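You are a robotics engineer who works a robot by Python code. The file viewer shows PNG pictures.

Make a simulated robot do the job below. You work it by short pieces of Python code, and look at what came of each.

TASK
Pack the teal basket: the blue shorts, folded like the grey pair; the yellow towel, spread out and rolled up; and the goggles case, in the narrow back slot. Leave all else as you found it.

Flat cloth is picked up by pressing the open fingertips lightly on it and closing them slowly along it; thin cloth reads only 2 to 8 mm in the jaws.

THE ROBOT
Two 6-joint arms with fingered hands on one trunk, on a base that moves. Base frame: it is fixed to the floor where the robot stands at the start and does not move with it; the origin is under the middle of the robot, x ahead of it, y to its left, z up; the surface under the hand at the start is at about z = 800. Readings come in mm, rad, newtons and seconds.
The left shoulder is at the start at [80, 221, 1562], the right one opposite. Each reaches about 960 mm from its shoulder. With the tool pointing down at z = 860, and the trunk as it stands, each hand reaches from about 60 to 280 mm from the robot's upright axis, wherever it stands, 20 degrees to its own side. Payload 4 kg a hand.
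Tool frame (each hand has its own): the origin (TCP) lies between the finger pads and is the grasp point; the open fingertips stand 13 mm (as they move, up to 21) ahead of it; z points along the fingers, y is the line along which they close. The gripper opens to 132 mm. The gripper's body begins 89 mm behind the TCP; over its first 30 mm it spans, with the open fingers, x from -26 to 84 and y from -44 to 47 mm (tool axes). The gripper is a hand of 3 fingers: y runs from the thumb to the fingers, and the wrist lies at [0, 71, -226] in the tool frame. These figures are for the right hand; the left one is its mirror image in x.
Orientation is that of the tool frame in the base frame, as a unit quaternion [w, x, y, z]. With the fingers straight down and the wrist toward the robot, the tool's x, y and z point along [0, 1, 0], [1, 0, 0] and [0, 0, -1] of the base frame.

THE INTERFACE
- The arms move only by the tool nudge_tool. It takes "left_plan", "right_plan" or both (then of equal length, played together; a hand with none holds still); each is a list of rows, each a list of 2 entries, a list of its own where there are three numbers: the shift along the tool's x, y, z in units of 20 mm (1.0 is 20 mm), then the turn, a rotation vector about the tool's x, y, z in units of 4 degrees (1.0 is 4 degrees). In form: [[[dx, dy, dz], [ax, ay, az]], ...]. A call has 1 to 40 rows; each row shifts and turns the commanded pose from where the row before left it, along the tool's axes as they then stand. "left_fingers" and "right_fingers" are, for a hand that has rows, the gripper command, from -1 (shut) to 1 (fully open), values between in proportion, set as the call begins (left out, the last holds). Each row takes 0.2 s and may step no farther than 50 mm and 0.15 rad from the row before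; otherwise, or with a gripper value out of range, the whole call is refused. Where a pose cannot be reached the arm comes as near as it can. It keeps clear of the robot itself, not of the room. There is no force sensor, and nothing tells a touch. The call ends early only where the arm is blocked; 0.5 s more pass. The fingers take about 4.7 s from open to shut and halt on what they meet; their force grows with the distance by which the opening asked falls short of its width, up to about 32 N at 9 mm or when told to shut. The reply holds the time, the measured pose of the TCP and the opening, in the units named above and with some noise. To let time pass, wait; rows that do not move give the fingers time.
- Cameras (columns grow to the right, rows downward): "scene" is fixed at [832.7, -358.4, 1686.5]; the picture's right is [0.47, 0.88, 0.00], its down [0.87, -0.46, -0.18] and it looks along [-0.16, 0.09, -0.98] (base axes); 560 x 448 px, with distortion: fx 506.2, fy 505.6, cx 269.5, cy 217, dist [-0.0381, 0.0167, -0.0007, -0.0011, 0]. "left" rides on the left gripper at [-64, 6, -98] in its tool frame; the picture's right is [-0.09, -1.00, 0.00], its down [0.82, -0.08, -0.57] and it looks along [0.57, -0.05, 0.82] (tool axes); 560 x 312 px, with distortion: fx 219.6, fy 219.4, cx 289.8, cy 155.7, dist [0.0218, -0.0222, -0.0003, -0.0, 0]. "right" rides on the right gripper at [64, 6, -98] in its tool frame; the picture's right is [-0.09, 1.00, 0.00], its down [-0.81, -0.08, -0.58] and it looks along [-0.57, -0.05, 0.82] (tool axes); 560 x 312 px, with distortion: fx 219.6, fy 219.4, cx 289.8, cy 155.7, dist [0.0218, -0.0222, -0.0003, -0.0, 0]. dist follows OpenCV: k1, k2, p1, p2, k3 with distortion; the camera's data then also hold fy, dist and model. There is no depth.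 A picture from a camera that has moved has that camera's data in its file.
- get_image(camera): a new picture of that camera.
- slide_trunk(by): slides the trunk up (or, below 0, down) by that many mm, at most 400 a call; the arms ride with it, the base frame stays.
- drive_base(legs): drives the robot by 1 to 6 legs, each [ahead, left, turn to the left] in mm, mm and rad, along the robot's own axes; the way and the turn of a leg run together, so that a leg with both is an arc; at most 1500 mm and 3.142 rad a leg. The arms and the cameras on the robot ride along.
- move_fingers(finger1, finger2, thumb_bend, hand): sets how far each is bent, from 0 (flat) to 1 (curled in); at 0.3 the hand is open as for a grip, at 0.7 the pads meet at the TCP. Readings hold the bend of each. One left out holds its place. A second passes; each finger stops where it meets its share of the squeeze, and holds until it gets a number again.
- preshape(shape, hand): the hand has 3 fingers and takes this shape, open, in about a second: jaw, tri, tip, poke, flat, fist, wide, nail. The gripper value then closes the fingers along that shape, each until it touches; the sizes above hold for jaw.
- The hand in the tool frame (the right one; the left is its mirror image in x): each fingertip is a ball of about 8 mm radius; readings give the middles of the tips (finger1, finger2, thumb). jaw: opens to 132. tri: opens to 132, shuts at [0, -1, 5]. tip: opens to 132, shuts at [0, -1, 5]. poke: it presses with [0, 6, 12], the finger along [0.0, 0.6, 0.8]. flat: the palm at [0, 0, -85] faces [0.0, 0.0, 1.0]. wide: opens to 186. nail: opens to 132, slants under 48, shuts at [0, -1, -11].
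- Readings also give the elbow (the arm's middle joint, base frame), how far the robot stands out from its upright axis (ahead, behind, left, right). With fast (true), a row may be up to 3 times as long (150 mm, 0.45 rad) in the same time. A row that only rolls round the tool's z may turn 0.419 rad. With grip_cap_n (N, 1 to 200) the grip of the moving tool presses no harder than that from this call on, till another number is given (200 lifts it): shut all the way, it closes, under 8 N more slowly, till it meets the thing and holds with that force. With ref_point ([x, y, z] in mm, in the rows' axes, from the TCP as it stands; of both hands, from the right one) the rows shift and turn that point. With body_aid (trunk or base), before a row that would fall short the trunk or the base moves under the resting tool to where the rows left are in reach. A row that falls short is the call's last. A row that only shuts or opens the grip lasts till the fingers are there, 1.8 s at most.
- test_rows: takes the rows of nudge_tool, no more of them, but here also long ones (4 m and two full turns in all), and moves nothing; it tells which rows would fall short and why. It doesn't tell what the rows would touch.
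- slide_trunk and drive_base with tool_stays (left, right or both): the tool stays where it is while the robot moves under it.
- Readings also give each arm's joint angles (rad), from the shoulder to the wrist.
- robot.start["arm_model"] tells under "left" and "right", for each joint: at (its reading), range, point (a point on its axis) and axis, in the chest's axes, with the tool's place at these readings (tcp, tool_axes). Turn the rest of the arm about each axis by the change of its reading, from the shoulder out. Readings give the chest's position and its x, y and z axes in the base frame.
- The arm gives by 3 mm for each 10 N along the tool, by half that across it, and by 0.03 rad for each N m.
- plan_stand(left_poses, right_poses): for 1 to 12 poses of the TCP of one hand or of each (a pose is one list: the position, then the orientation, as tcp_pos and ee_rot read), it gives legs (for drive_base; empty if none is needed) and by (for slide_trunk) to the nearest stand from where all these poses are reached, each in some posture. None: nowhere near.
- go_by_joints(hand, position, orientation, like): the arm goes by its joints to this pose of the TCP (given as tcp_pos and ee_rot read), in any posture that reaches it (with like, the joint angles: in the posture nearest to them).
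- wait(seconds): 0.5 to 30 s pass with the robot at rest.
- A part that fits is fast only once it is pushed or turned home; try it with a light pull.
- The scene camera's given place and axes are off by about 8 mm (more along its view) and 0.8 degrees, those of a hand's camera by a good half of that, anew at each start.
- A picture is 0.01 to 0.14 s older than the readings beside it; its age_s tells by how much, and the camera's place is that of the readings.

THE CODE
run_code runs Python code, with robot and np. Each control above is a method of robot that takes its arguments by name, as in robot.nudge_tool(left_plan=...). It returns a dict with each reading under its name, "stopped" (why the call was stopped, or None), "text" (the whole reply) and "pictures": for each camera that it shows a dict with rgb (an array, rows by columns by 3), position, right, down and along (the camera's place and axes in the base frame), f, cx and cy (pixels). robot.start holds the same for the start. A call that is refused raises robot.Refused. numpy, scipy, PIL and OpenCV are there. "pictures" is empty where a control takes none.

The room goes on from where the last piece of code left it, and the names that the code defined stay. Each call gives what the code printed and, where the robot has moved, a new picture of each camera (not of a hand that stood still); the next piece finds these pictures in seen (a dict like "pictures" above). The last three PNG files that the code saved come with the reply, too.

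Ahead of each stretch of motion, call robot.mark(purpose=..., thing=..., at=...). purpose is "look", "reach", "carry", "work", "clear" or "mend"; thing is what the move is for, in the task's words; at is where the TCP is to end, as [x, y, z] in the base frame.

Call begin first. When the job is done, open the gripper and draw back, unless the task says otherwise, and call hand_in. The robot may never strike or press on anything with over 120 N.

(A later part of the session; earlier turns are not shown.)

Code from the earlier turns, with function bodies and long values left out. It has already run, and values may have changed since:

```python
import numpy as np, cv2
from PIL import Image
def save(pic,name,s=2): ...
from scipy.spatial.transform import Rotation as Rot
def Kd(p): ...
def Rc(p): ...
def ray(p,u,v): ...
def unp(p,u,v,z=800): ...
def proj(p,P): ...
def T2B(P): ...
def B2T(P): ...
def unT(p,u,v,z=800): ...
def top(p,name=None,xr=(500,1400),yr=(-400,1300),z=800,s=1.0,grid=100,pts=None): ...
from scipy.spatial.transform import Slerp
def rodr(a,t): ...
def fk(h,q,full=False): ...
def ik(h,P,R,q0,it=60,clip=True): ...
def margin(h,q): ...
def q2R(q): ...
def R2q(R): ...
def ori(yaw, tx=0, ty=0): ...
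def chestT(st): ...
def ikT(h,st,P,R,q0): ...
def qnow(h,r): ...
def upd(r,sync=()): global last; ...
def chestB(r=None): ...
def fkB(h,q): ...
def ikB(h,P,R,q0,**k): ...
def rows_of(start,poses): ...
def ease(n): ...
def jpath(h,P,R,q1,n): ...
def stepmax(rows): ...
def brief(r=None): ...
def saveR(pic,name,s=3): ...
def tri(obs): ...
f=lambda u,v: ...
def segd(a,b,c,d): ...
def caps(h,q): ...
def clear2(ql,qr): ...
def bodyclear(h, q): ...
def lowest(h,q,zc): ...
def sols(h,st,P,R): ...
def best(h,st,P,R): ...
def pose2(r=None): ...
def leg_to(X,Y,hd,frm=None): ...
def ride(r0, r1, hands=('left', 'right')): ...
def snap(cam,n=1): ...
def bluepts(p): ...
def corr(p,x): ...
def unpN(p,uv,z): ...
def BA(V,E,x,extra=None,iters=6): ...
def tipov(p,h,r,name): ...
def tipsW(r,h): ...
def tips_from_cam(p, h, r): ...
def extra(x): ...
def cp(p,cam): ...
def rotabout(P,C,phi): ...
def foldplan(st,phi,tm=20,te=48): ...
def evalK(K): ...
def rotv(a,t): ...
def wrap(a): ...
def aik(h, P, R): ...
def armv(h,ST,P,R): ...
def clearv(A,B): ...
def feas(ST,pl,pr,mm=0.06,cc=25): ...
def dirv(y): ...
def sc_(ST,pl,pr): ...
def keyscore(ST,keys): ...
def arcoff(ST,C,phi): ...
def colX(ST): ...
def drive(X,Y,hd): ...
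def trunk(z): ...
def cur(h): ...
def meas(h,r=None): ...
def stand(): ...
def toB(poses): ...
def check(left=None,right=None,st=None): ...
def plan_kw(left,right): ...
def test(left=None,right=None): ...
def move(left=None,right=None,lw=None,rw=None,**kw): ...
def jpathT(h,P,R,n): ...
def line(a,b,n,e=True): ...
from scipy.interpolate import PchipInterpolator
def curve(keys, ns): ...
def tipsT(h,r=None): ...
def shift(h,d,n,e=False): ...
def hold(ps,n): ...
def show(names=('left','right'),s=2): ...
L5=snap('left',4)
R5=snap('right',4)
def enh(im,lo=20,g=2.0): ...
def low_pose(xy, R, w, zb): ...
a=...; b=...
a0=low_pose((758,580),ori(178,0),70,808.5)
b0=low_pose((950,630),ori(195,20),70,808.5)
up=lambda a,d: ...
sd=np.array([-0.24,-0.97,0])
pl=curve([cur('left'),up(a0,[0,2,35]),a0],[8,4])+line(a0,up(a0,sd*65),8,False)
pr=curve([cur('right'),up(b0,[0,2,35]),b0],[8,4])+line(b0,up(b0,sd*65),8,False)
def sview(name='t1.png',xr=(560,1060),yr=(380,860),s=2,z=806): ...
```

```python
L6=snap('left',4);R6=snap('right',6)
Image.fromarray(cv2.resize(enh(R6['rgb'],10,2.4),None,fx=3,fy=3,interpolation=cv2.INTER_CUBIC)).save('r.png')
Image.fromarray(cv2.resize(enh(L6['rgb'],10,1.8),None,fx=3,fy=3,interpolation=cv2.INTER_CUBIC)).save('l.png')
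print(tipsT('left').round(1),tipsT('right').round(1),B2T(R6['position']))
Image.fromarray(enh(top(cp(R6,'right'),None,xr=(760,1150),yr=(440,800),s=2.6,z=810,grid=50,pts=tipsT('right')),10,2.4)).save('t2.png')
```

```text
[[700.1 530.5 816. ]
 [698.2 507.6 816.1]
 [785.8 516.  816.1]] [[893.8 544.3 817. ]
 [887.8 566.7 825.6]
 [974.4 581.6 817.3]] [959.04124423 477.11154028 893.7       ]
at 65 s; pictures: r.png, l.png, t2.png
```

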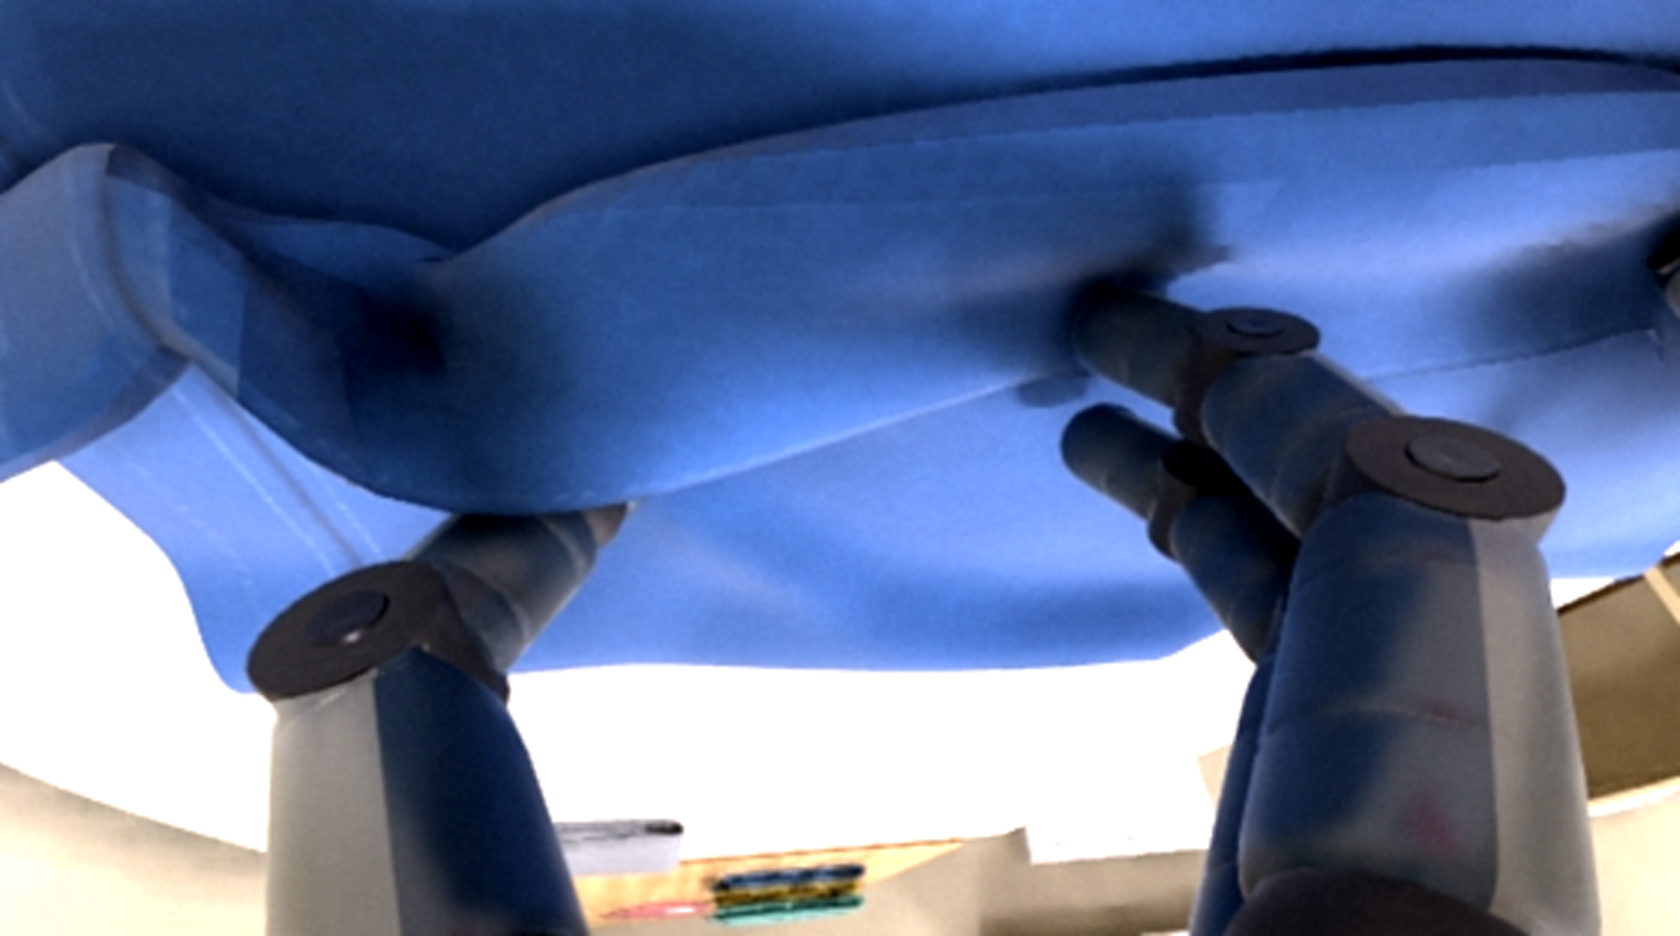

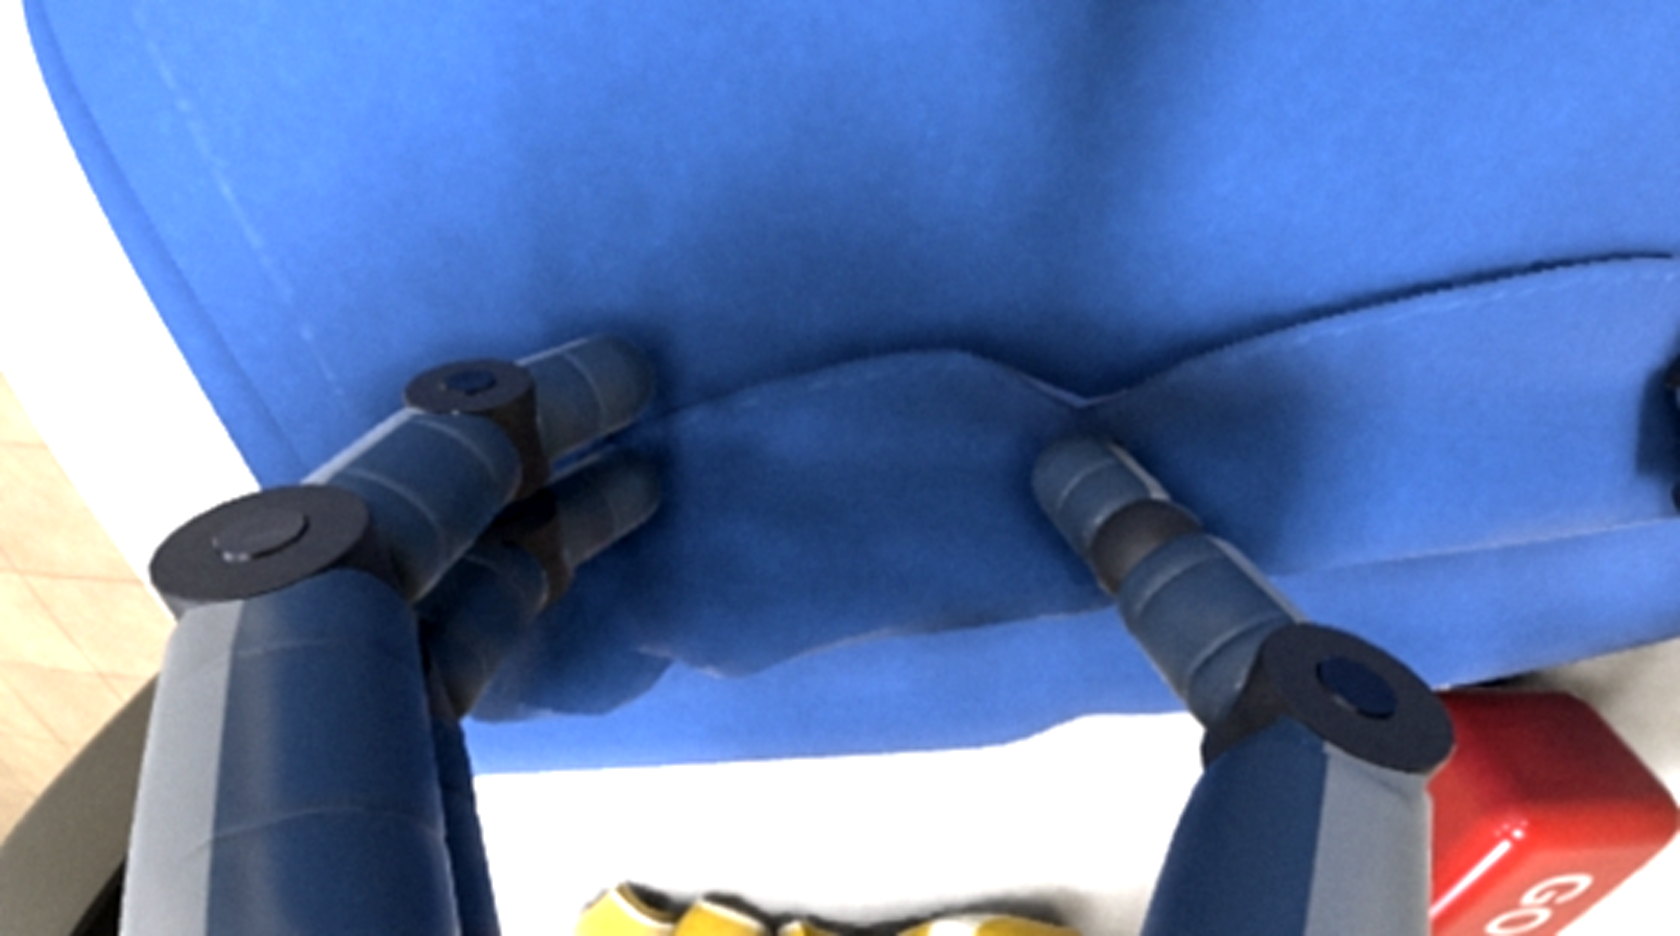

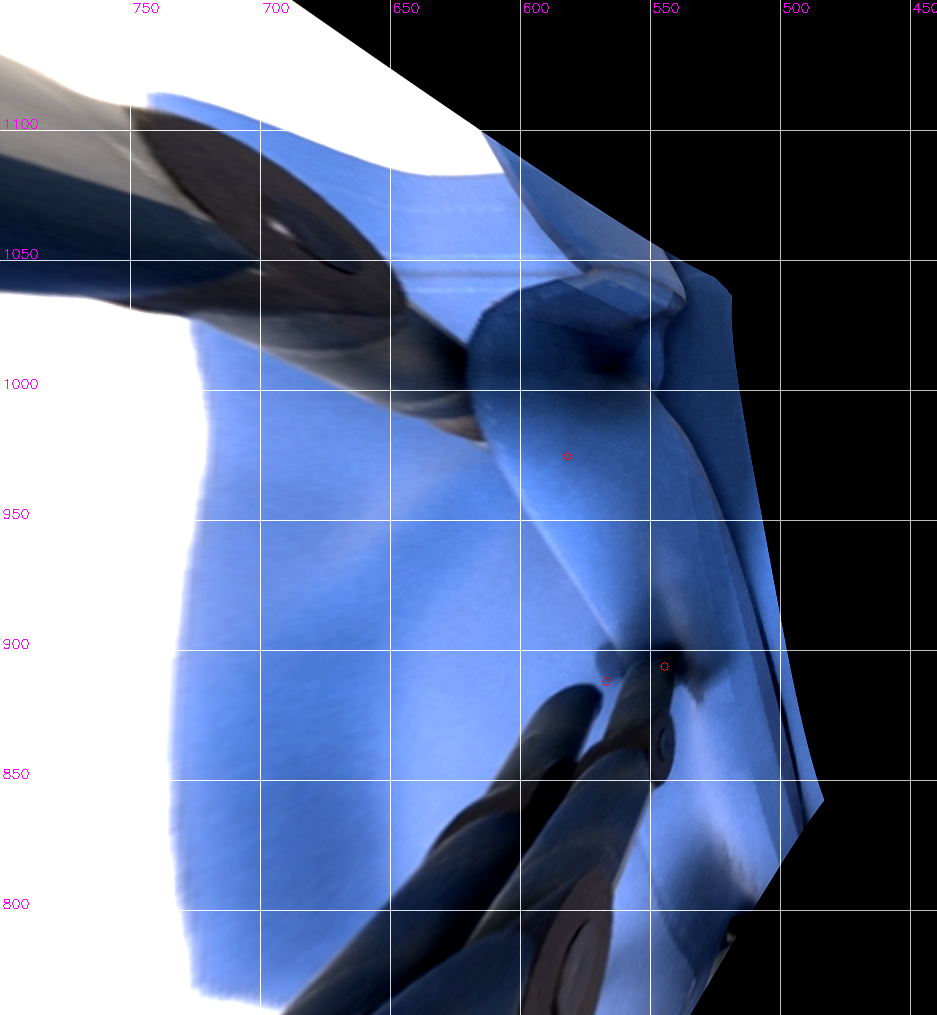

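```python
def at_tip(tip,R,off): return (np.array(tip,float)-R@np.array(off,float),R)
TH70=[0,-44,3.8]
Rb=cur('right')[1]
Rp=Rot.from_euler('y',22,degrees=True).as_matrix()@ori(195,15)
print((np.array([[12,43,4.6],[-12,43,4.6],TH70])@Rp.T).round())
sl=Slerp([0,1],Rot.from_matrix([Rb,Rp]))
tips=PchipInterpolator([0,4,8,14],[[976,582,817],[975,574,818],[968,548,822],[955,500,832]])
pr=[at_tip(tips(i),sl(min(i/6,1)).as_matrix(),TH70) for i in range(1,15)]
check(None,pr);test(None,pr)
```

```text
[[-39. -21.   5.]
 [-43.   2.  13.]
 [ 39.  12. -17.]]
14 rows arms clear 63@0 | right margin 0.56@13 body 132 low 919 dq 0.05 step [9.3, 0.042]
every row is in reach
at 65 s; pictures: scene
```

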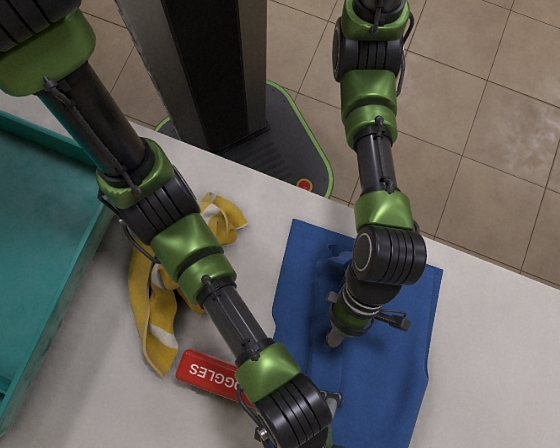

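```python
robot.mark(purpose='mend',thing='blue shorts',at=list(T2B(pr[-1][0])))
move(None,pr);brief()
def hview(h,name=None,g=2.0,lo=10,n=3):
    p=snap(h,n);Image.fromarray(cv2.resize(enh(p['rgb'],lo,g),None,fx=2.5,fy=2.5,interpolation=cv2.INTER_CUBIC)).save(name or h[0]+'.png');return p
R7=hview('right');L7=hview('left',g=1.7)
```

```text
t 68.1 stopped None base [389.9, -216.3, 0.003] T [ 420.  165. 1340.]
left T [741.8 517.3 820.8] cmd-err [-0.6  0.3  0.1] 0.2 w 70.1 q [-0.49  0.08  1.83  0.27 -1.27  2.72]
right T [914.2 486.5 849.6] cmd-err [-1.7 -1.6  1. ] 0.6 w 69.7 q [ 0.04  0.19  1.77  0.01 -1.47 -2.4 ]
at 68 s; pictures: scene, right, r.png, l.png
```

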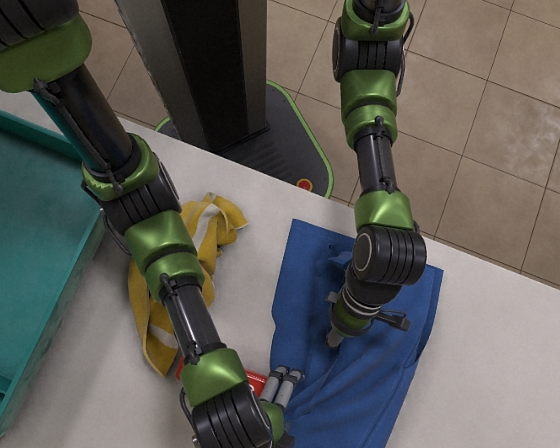

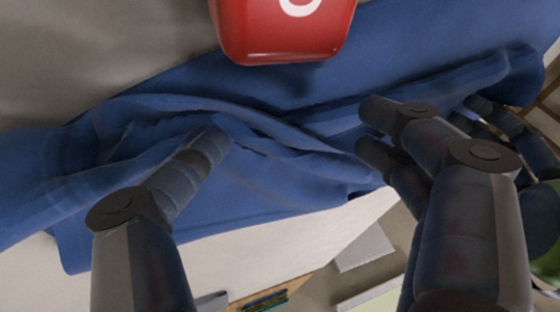

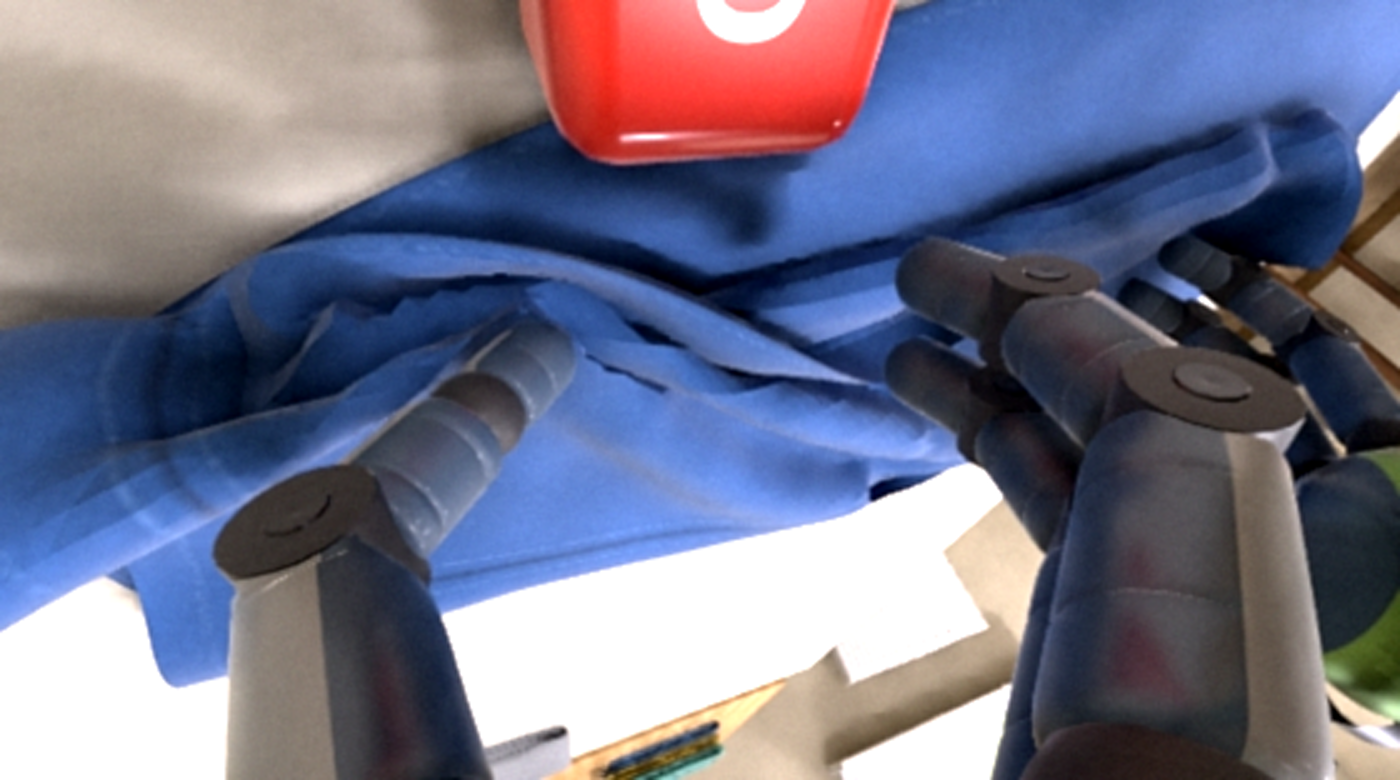

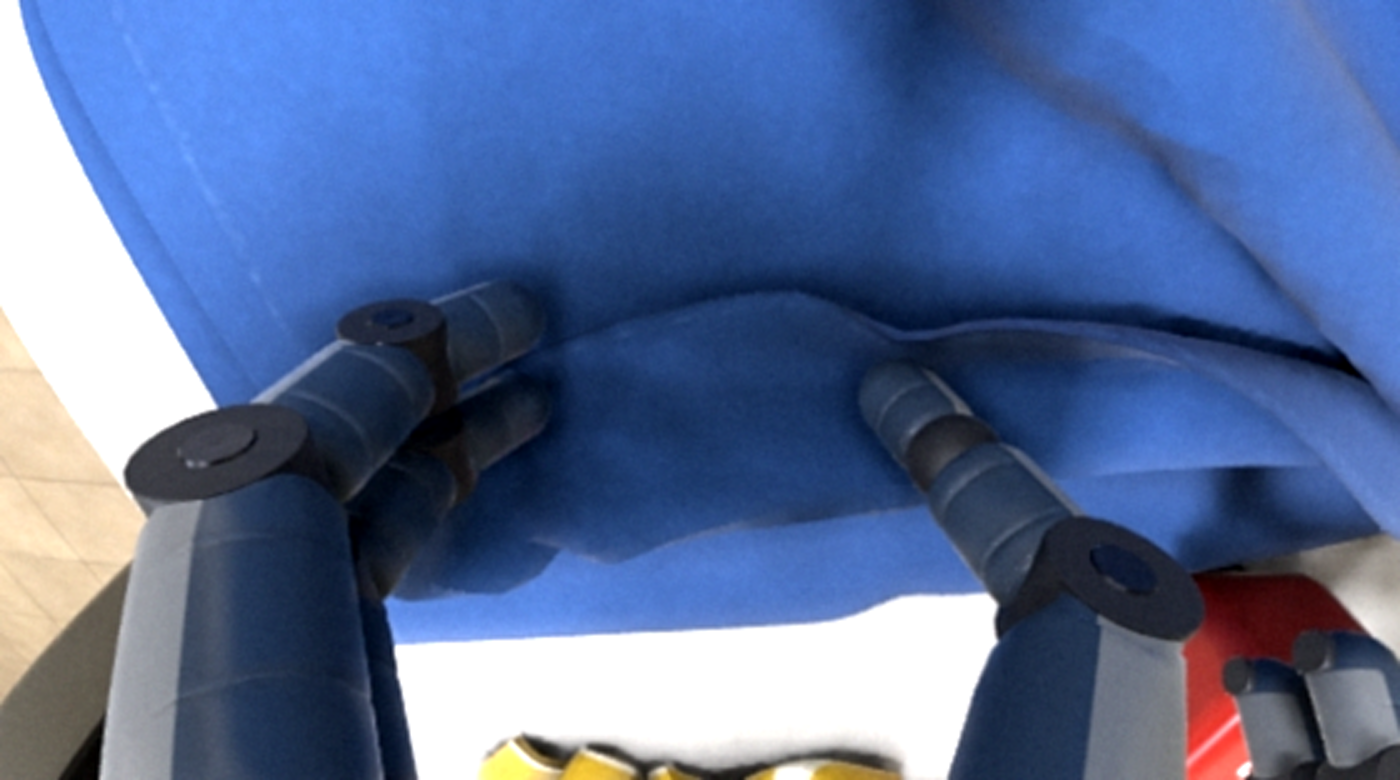

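```python
p=sview(xr=(560,1080),yr=(340,800),s=2.2);save(p,'s.png',3)
Image.fromarray(enh(top(cp(R7,'right'),None,xr=(700,1150),yr=(380,800),s=2.4,z=808,grid=50,pts=tipsT('right')),10,2.2)).save('t2.png')
print(tipsT('right').round())
```

```text
[[875. 465. 854.]
 [871. 488. 863.]
 [953. 498. 832.]]
at 68 s; pictures: t1.png, s.png, t2.png
```

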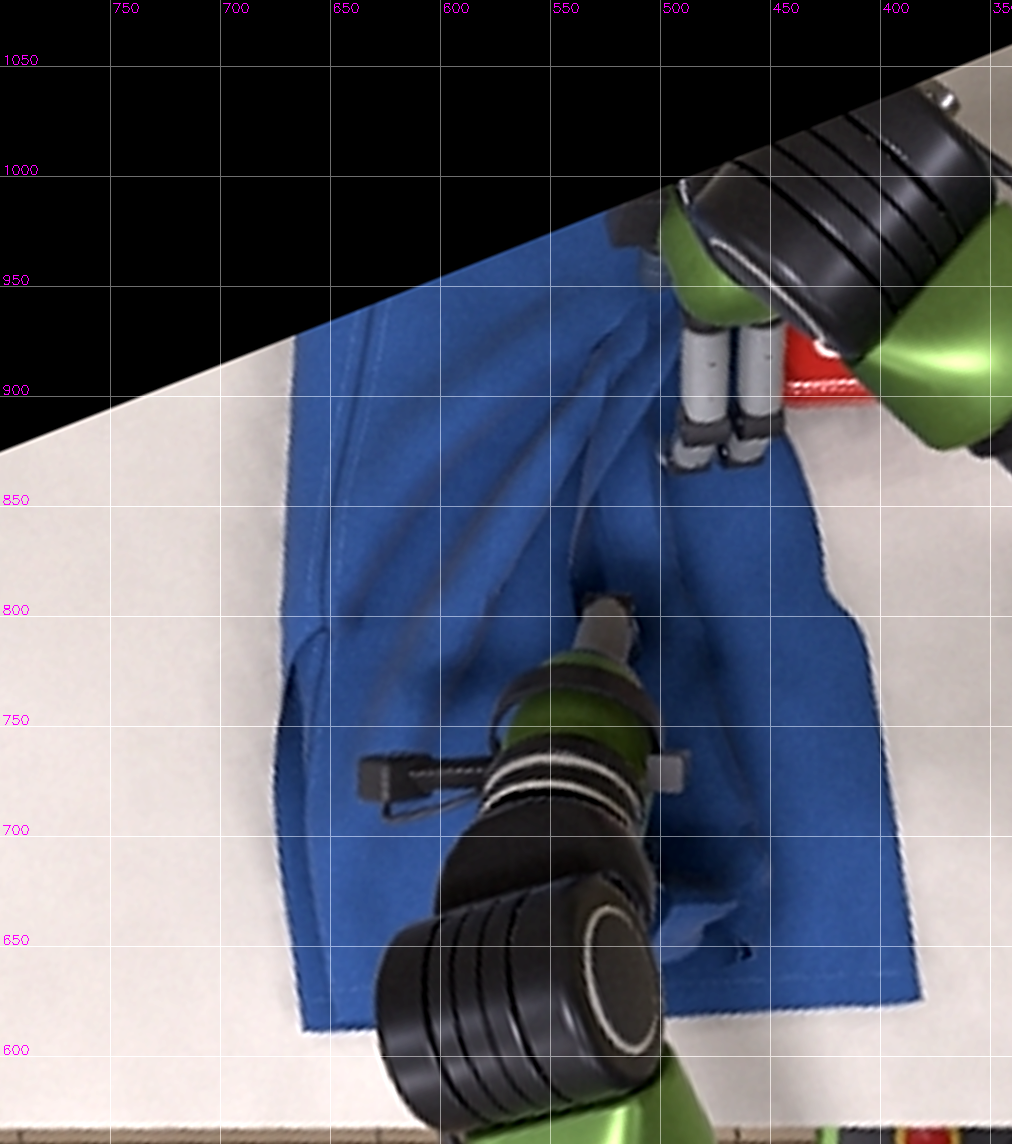

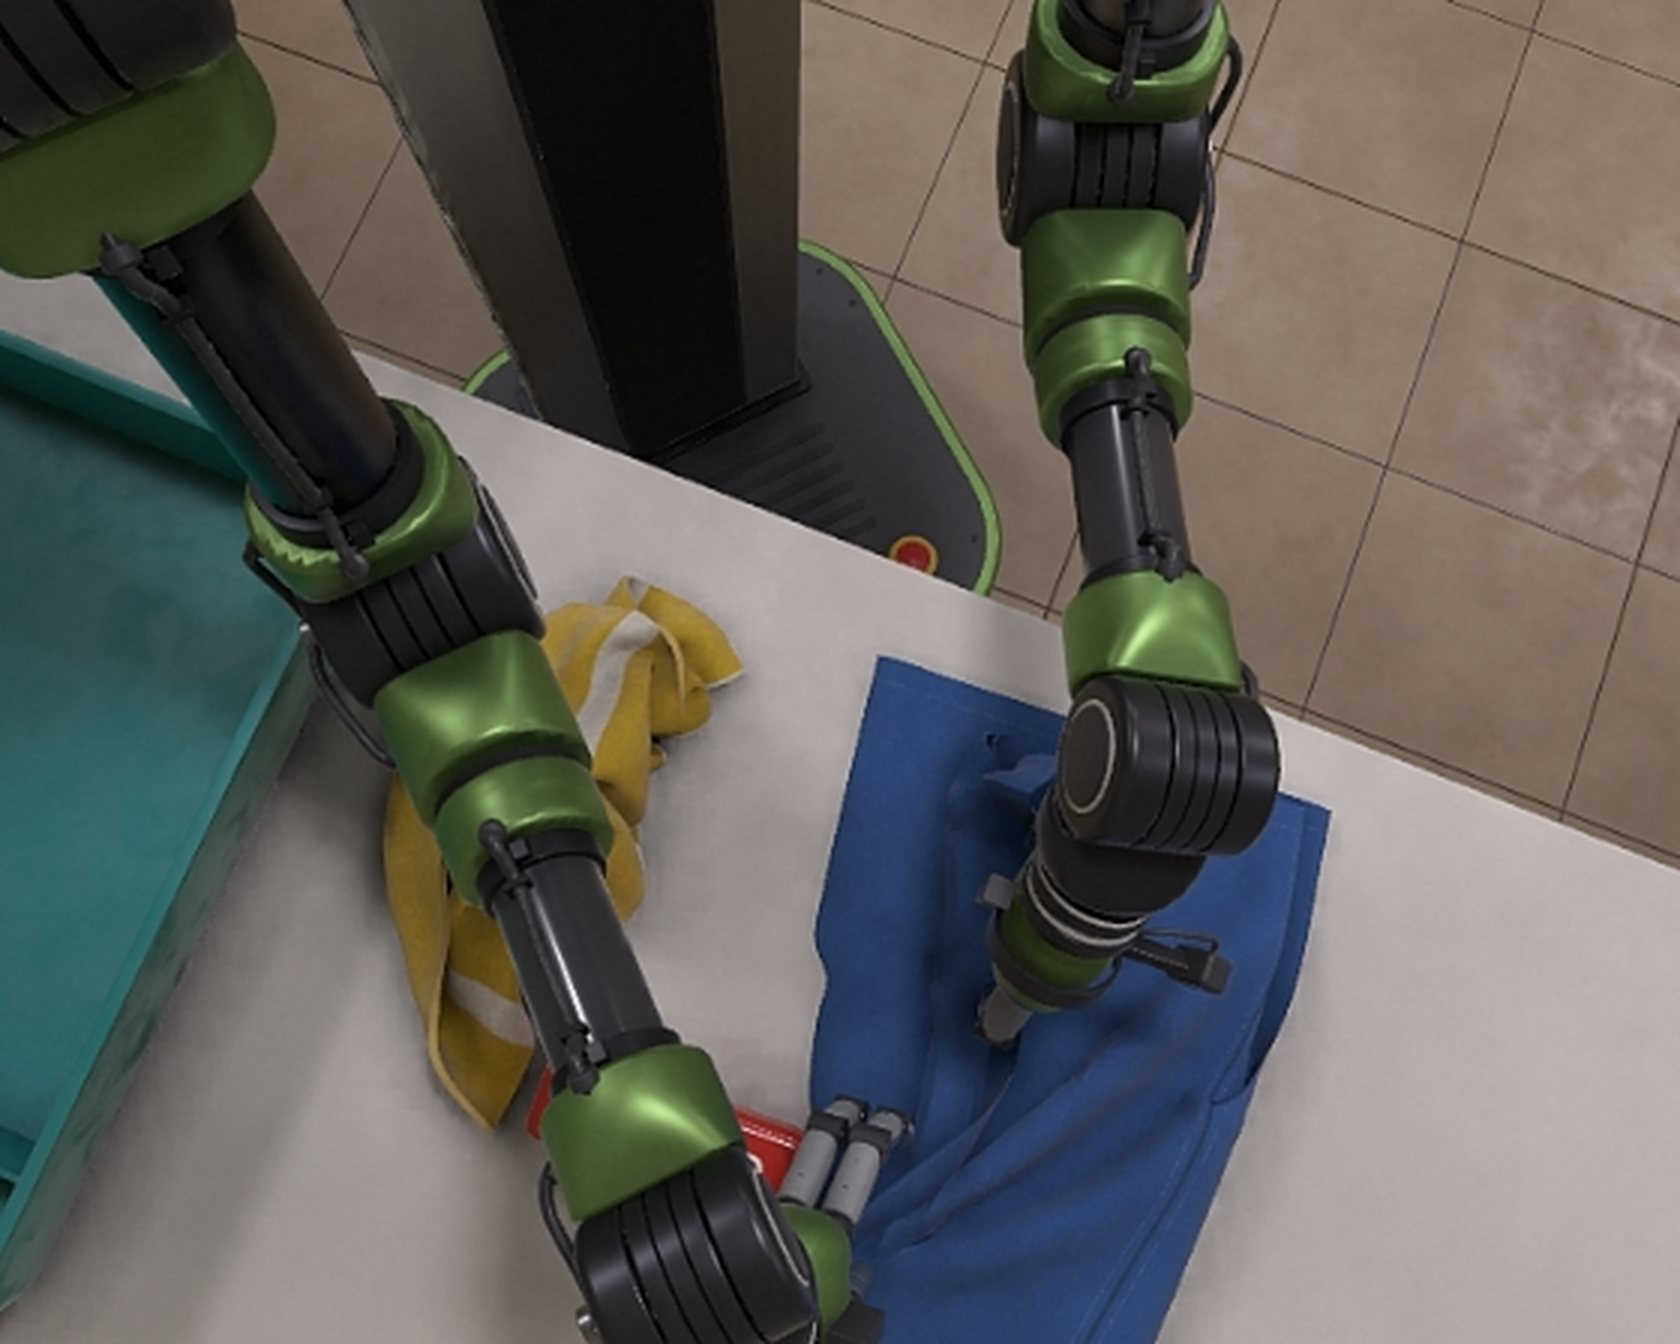

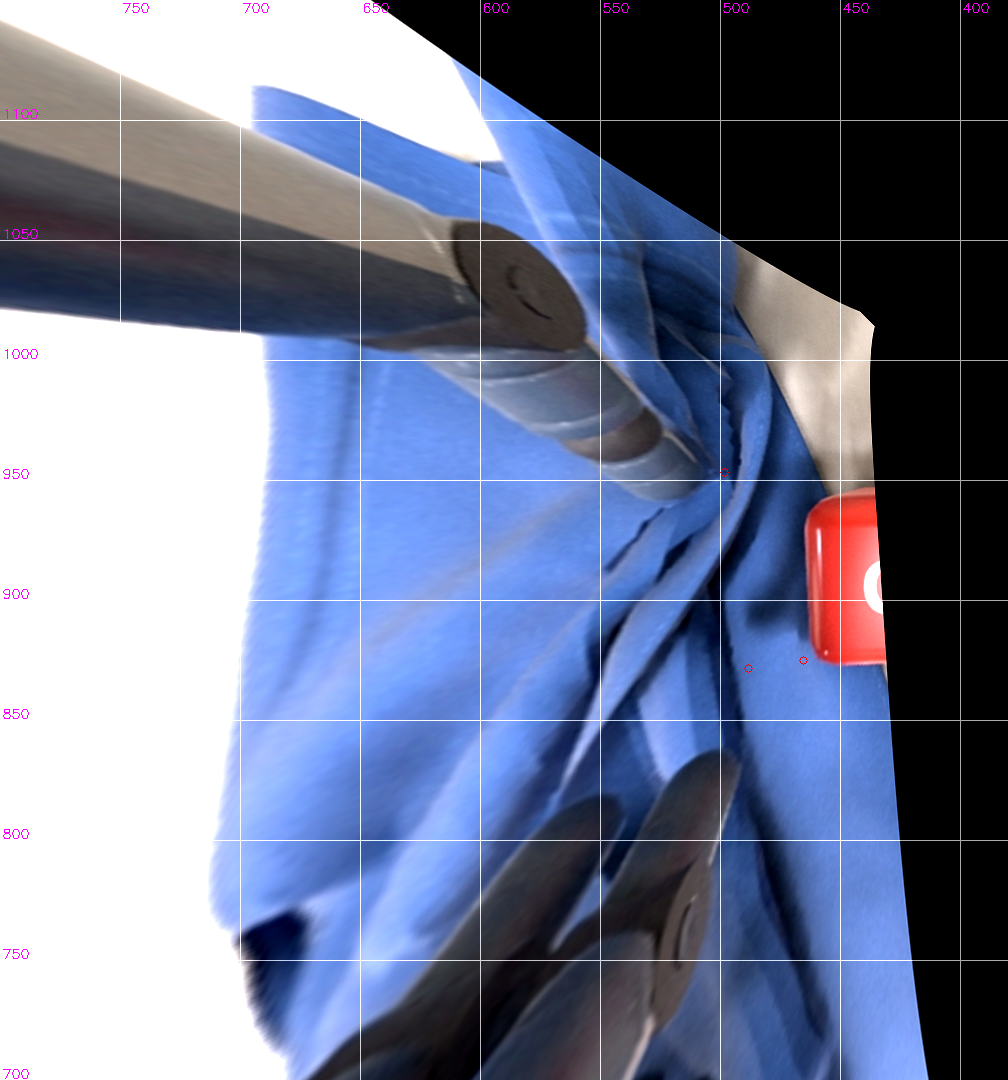

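```python
robot.mark(purpose='mend',thing='blue shorts',at=list(T2B([990,520,950])))
p0,Rr=cur('right')
pr=curve([(p0,Rr),(p0+[14,40,10],Rr),(p0+[40,55,55],ori(190,12,12)),([990,520,950],ori(185,8))],[5,4,5])
check(None,pr);move(None,pr);brief()
R8=hview('right')
Image.fromarray(enh(top(cp(R8,'right'),None,xr=(700,1150),yr=(380,800),s=2.4,z=808,grid=50),10,2.0)).save('t2.png')
```

```text
14 rows arms clear 90@12 | right margin 0.43@13 body 138 low 921 dq 0.05 step [16.0, 0.046]
t 71.5 stopped None base [389.9, -216.3, 0.003] T [ 420.  165. 1340.]
left T [741.7 517.3 820.9] cmd-err [-0.7  0.3  0.2] 0.2 w 70.1 q [-0.49  0.08  1.83  0.27 -1.27  2.72]
right T [989.3 519.6 950.3] cmd-err [-0.7 -0.4  0.3] 0.6 w 69.7 q [-0.08  0.41  1.77 -0.44 -1.59 -2.36]
at 72 s; pictures: scene, right, r.png, t2.png
```

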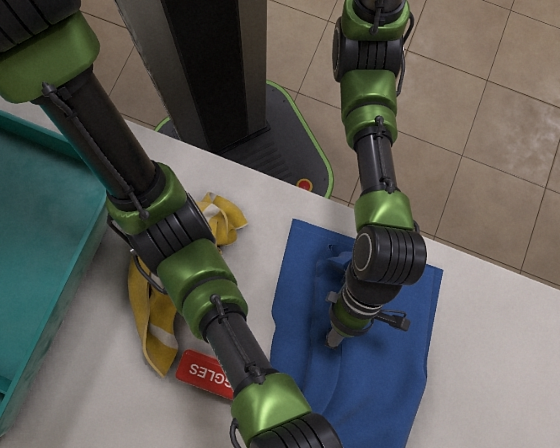

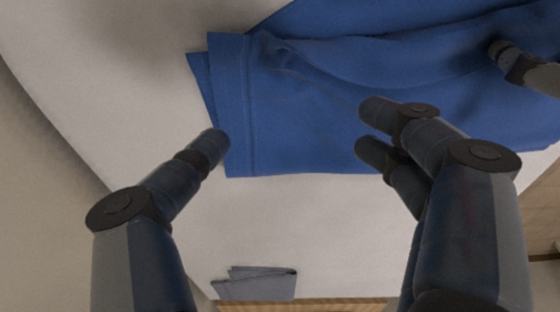

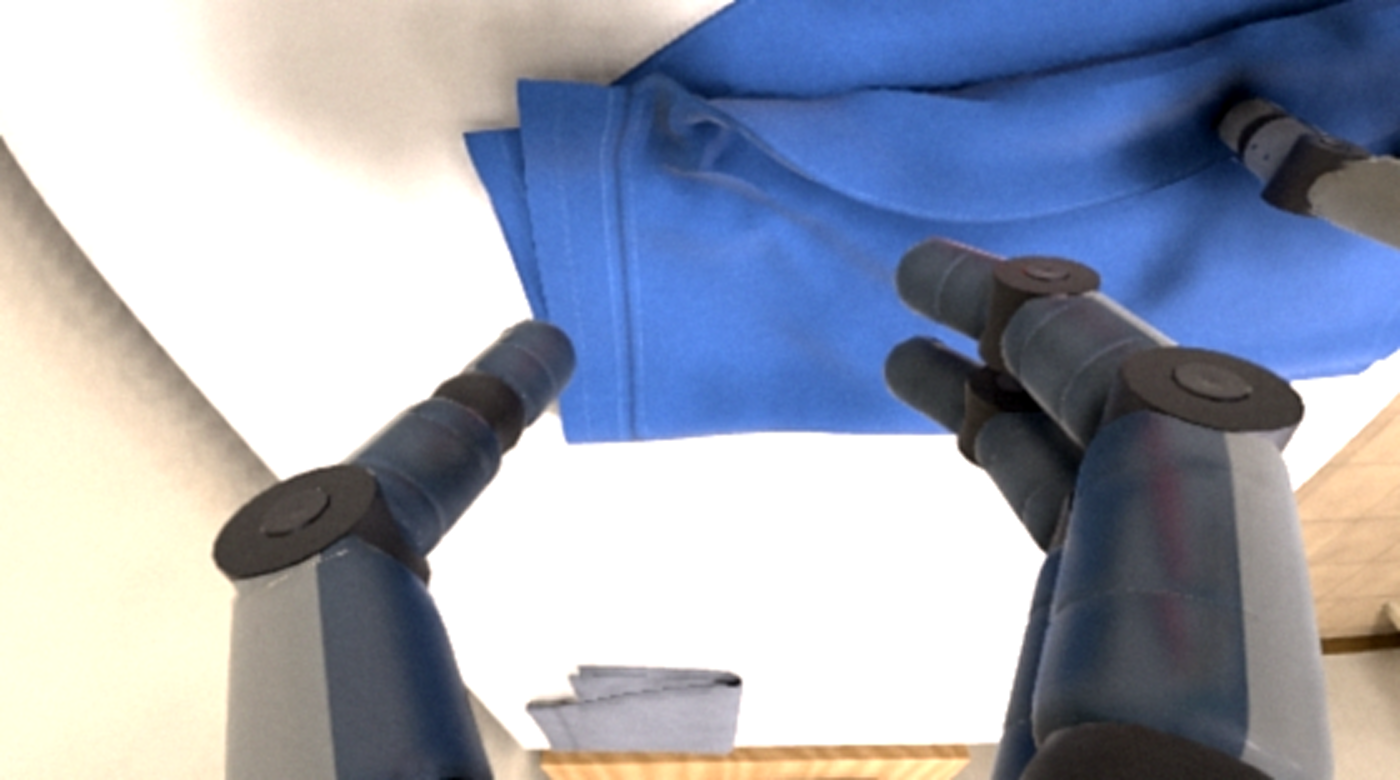

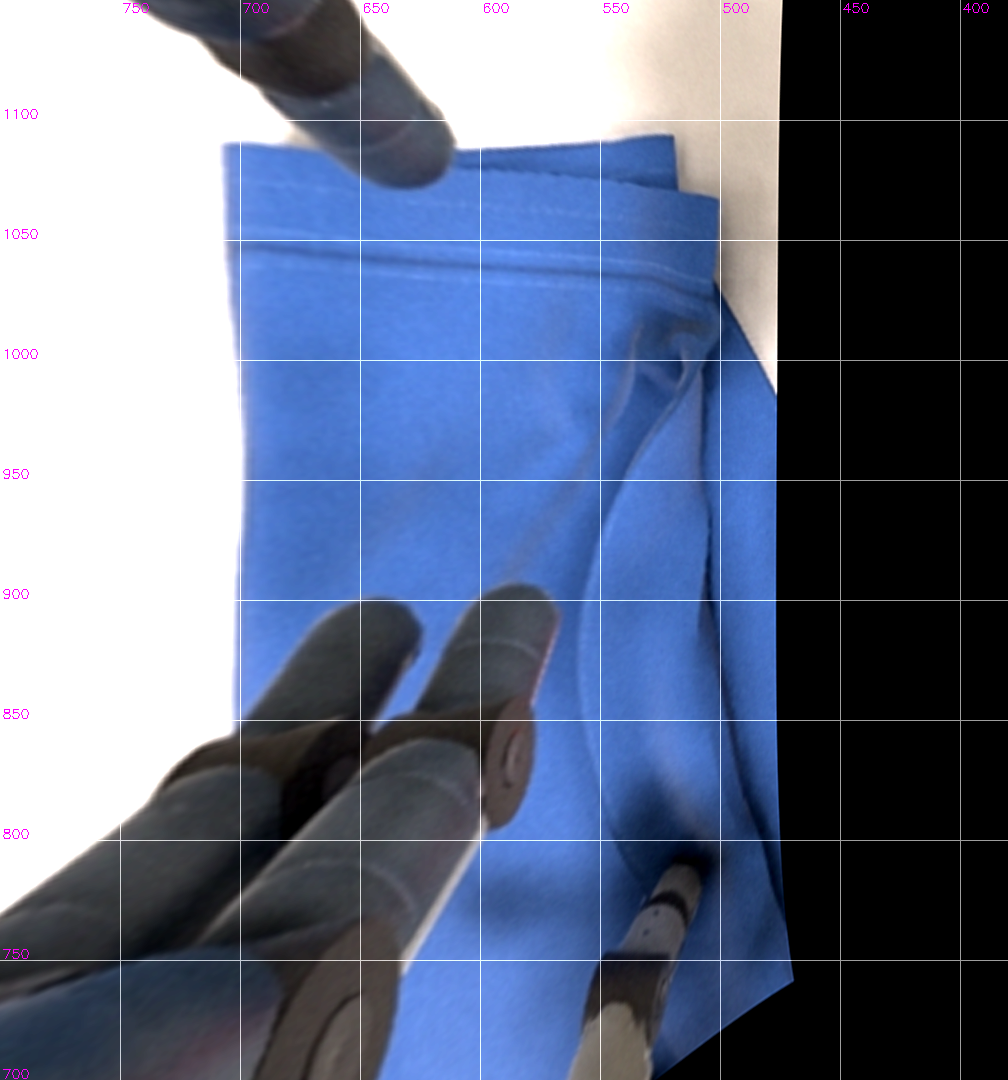

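```python
st=stand()
for h in('left','right'):
  for yw in(100,110,120,130):
    o=armv(h,np.tile(st,(3,1)),np.array([[810,555,819],[795,497,819],[810,555,880]]),ori(yw));print(h,yw,o['m'].round(2),o['q'][0].round(2))
for pr_ in [([990,520,950],ori(185,8)),([1020,470,960],ori(185,15)),([1040,430,980],ori(185,15))]:
    check([(np.array([810,555,819.]),ori(105)),(np.array([795,497,819.]),ori(105)),(np.array([810,555,880.]),ori(105))],[(np.array(pr_[0],float),pr_[1])]*3)
```

```text
left 100 [0.13 0.14 0.01] [-0.4   0.52  1.18  0.7  -1.87  1.42]
left 110 [0.23 0.23 0.1 ] [-0.39  0.48  1.25  0.71 -1.78  1.57]
left 120 [0.32 0.33 0.2 ] [-0.39  0.45  1.3   0.7  -1.69  1.72]
left 130 [0.42 0.43 0.29] [-0.39  0.41  1.36  0.68 -1.59  1.87]
right 100 [-0.3  -0.39 -0.45] [-0.4   0.53  1.17 -0.4  -2.31 -0.64]
right 110 [-0.24 -0.33 -0.39] [-0.42  0.51  1.21 -0.5  -2.25 -0.83]
right 120 [-0.18 -0.25 -0.31] [-0.44  0.48  1.25 -0.58 -2.18 -1.01]
right 130 [-0.1  -0.17 -0.23] [-0.45  0.45  1.29 -0.65 -2.11 -1.17]
3 rows arms clear 31@2 | left margin 0.06@2 body 149 low 946 dq 1.22 step [85.5, 1.274] | right margin 0.43@0 body 190 low 951 dq 0.02 step [0.0, 0.0]
3 rows arms clear 100@1 | left margin 0.06@2 body 149 low 946 dq 1.22 step [85.5, 1.274] | right margin 0.49@0 body 174 low 936 dq 0.15 step [59.2, 0.122]
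3 rows arms clear 146@1 | left margin 0.06@2 body 149 low 946 dq 1.22 step [85.5, 1.274] | right margin 0.44@0 body 180 low 936 dq 0.25 step [107.2, 0.122]
at 72 s; pictures: none, as the robot has not moved
```

```python
robot.mark(purpose='mend',thing='blue shorts',at=list(T2B([807,556,819])))
p0,Rl=cur('left')
pl=curve([(p0,Rl),(p0+[3,3,30],ori(172)),([807,556,858],ori(107))],[4,11]);pr=line(cur('right'),([1010,470,960],ori(185,14)),15)
check(pl,pr);move(pl,pr,lw=14);brief()
L9=hview('left',g=1.7);R9=snap('right',3)
Image.fromarray(enh(top(cp(R9,'right'),None,xr=(600,1150),yr=(380,800),s=2,z=810,grid=50,pts=tipsT('left')),10,2.0)).save('t2.png')
Image.fromarray(enh(top(cp(L9,'left'),None,xr=(600,900),yr=(380,720),s=3,z=810,grid=50,pts=tipsT('left')),10,1.7)).save('t1.png')
```

```text
15 rows arms clear 92@0 | left margin 0.11@14 body 76 low 909 dq 0.10 step [10.2, 0.103] | right margin 0.44@0 body 170 low 934 dq 0.02 step [4.6, 0.009]
t 75.2 stopped None base [389.9, -216.3, 0.003] T [ 421.  165. 1340.]
left T [806.6 555.6 858. ] cmd-err [-0.4 -0.4  0. ] 0.4 w 13.9 q [-0.4   0.48  1.37  0.73 -1.9   1.61]
right T [1010.1  469.5  959.8] cmd-err [ 0.1 -0.5 -0.2] 0.6 w 69.7 q [ 0.06  0.31  1.94 -0.3  -1.56 -2.42]
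at 75 s; pictures: scene, right, left, l.png, t2.png, t1.png
```

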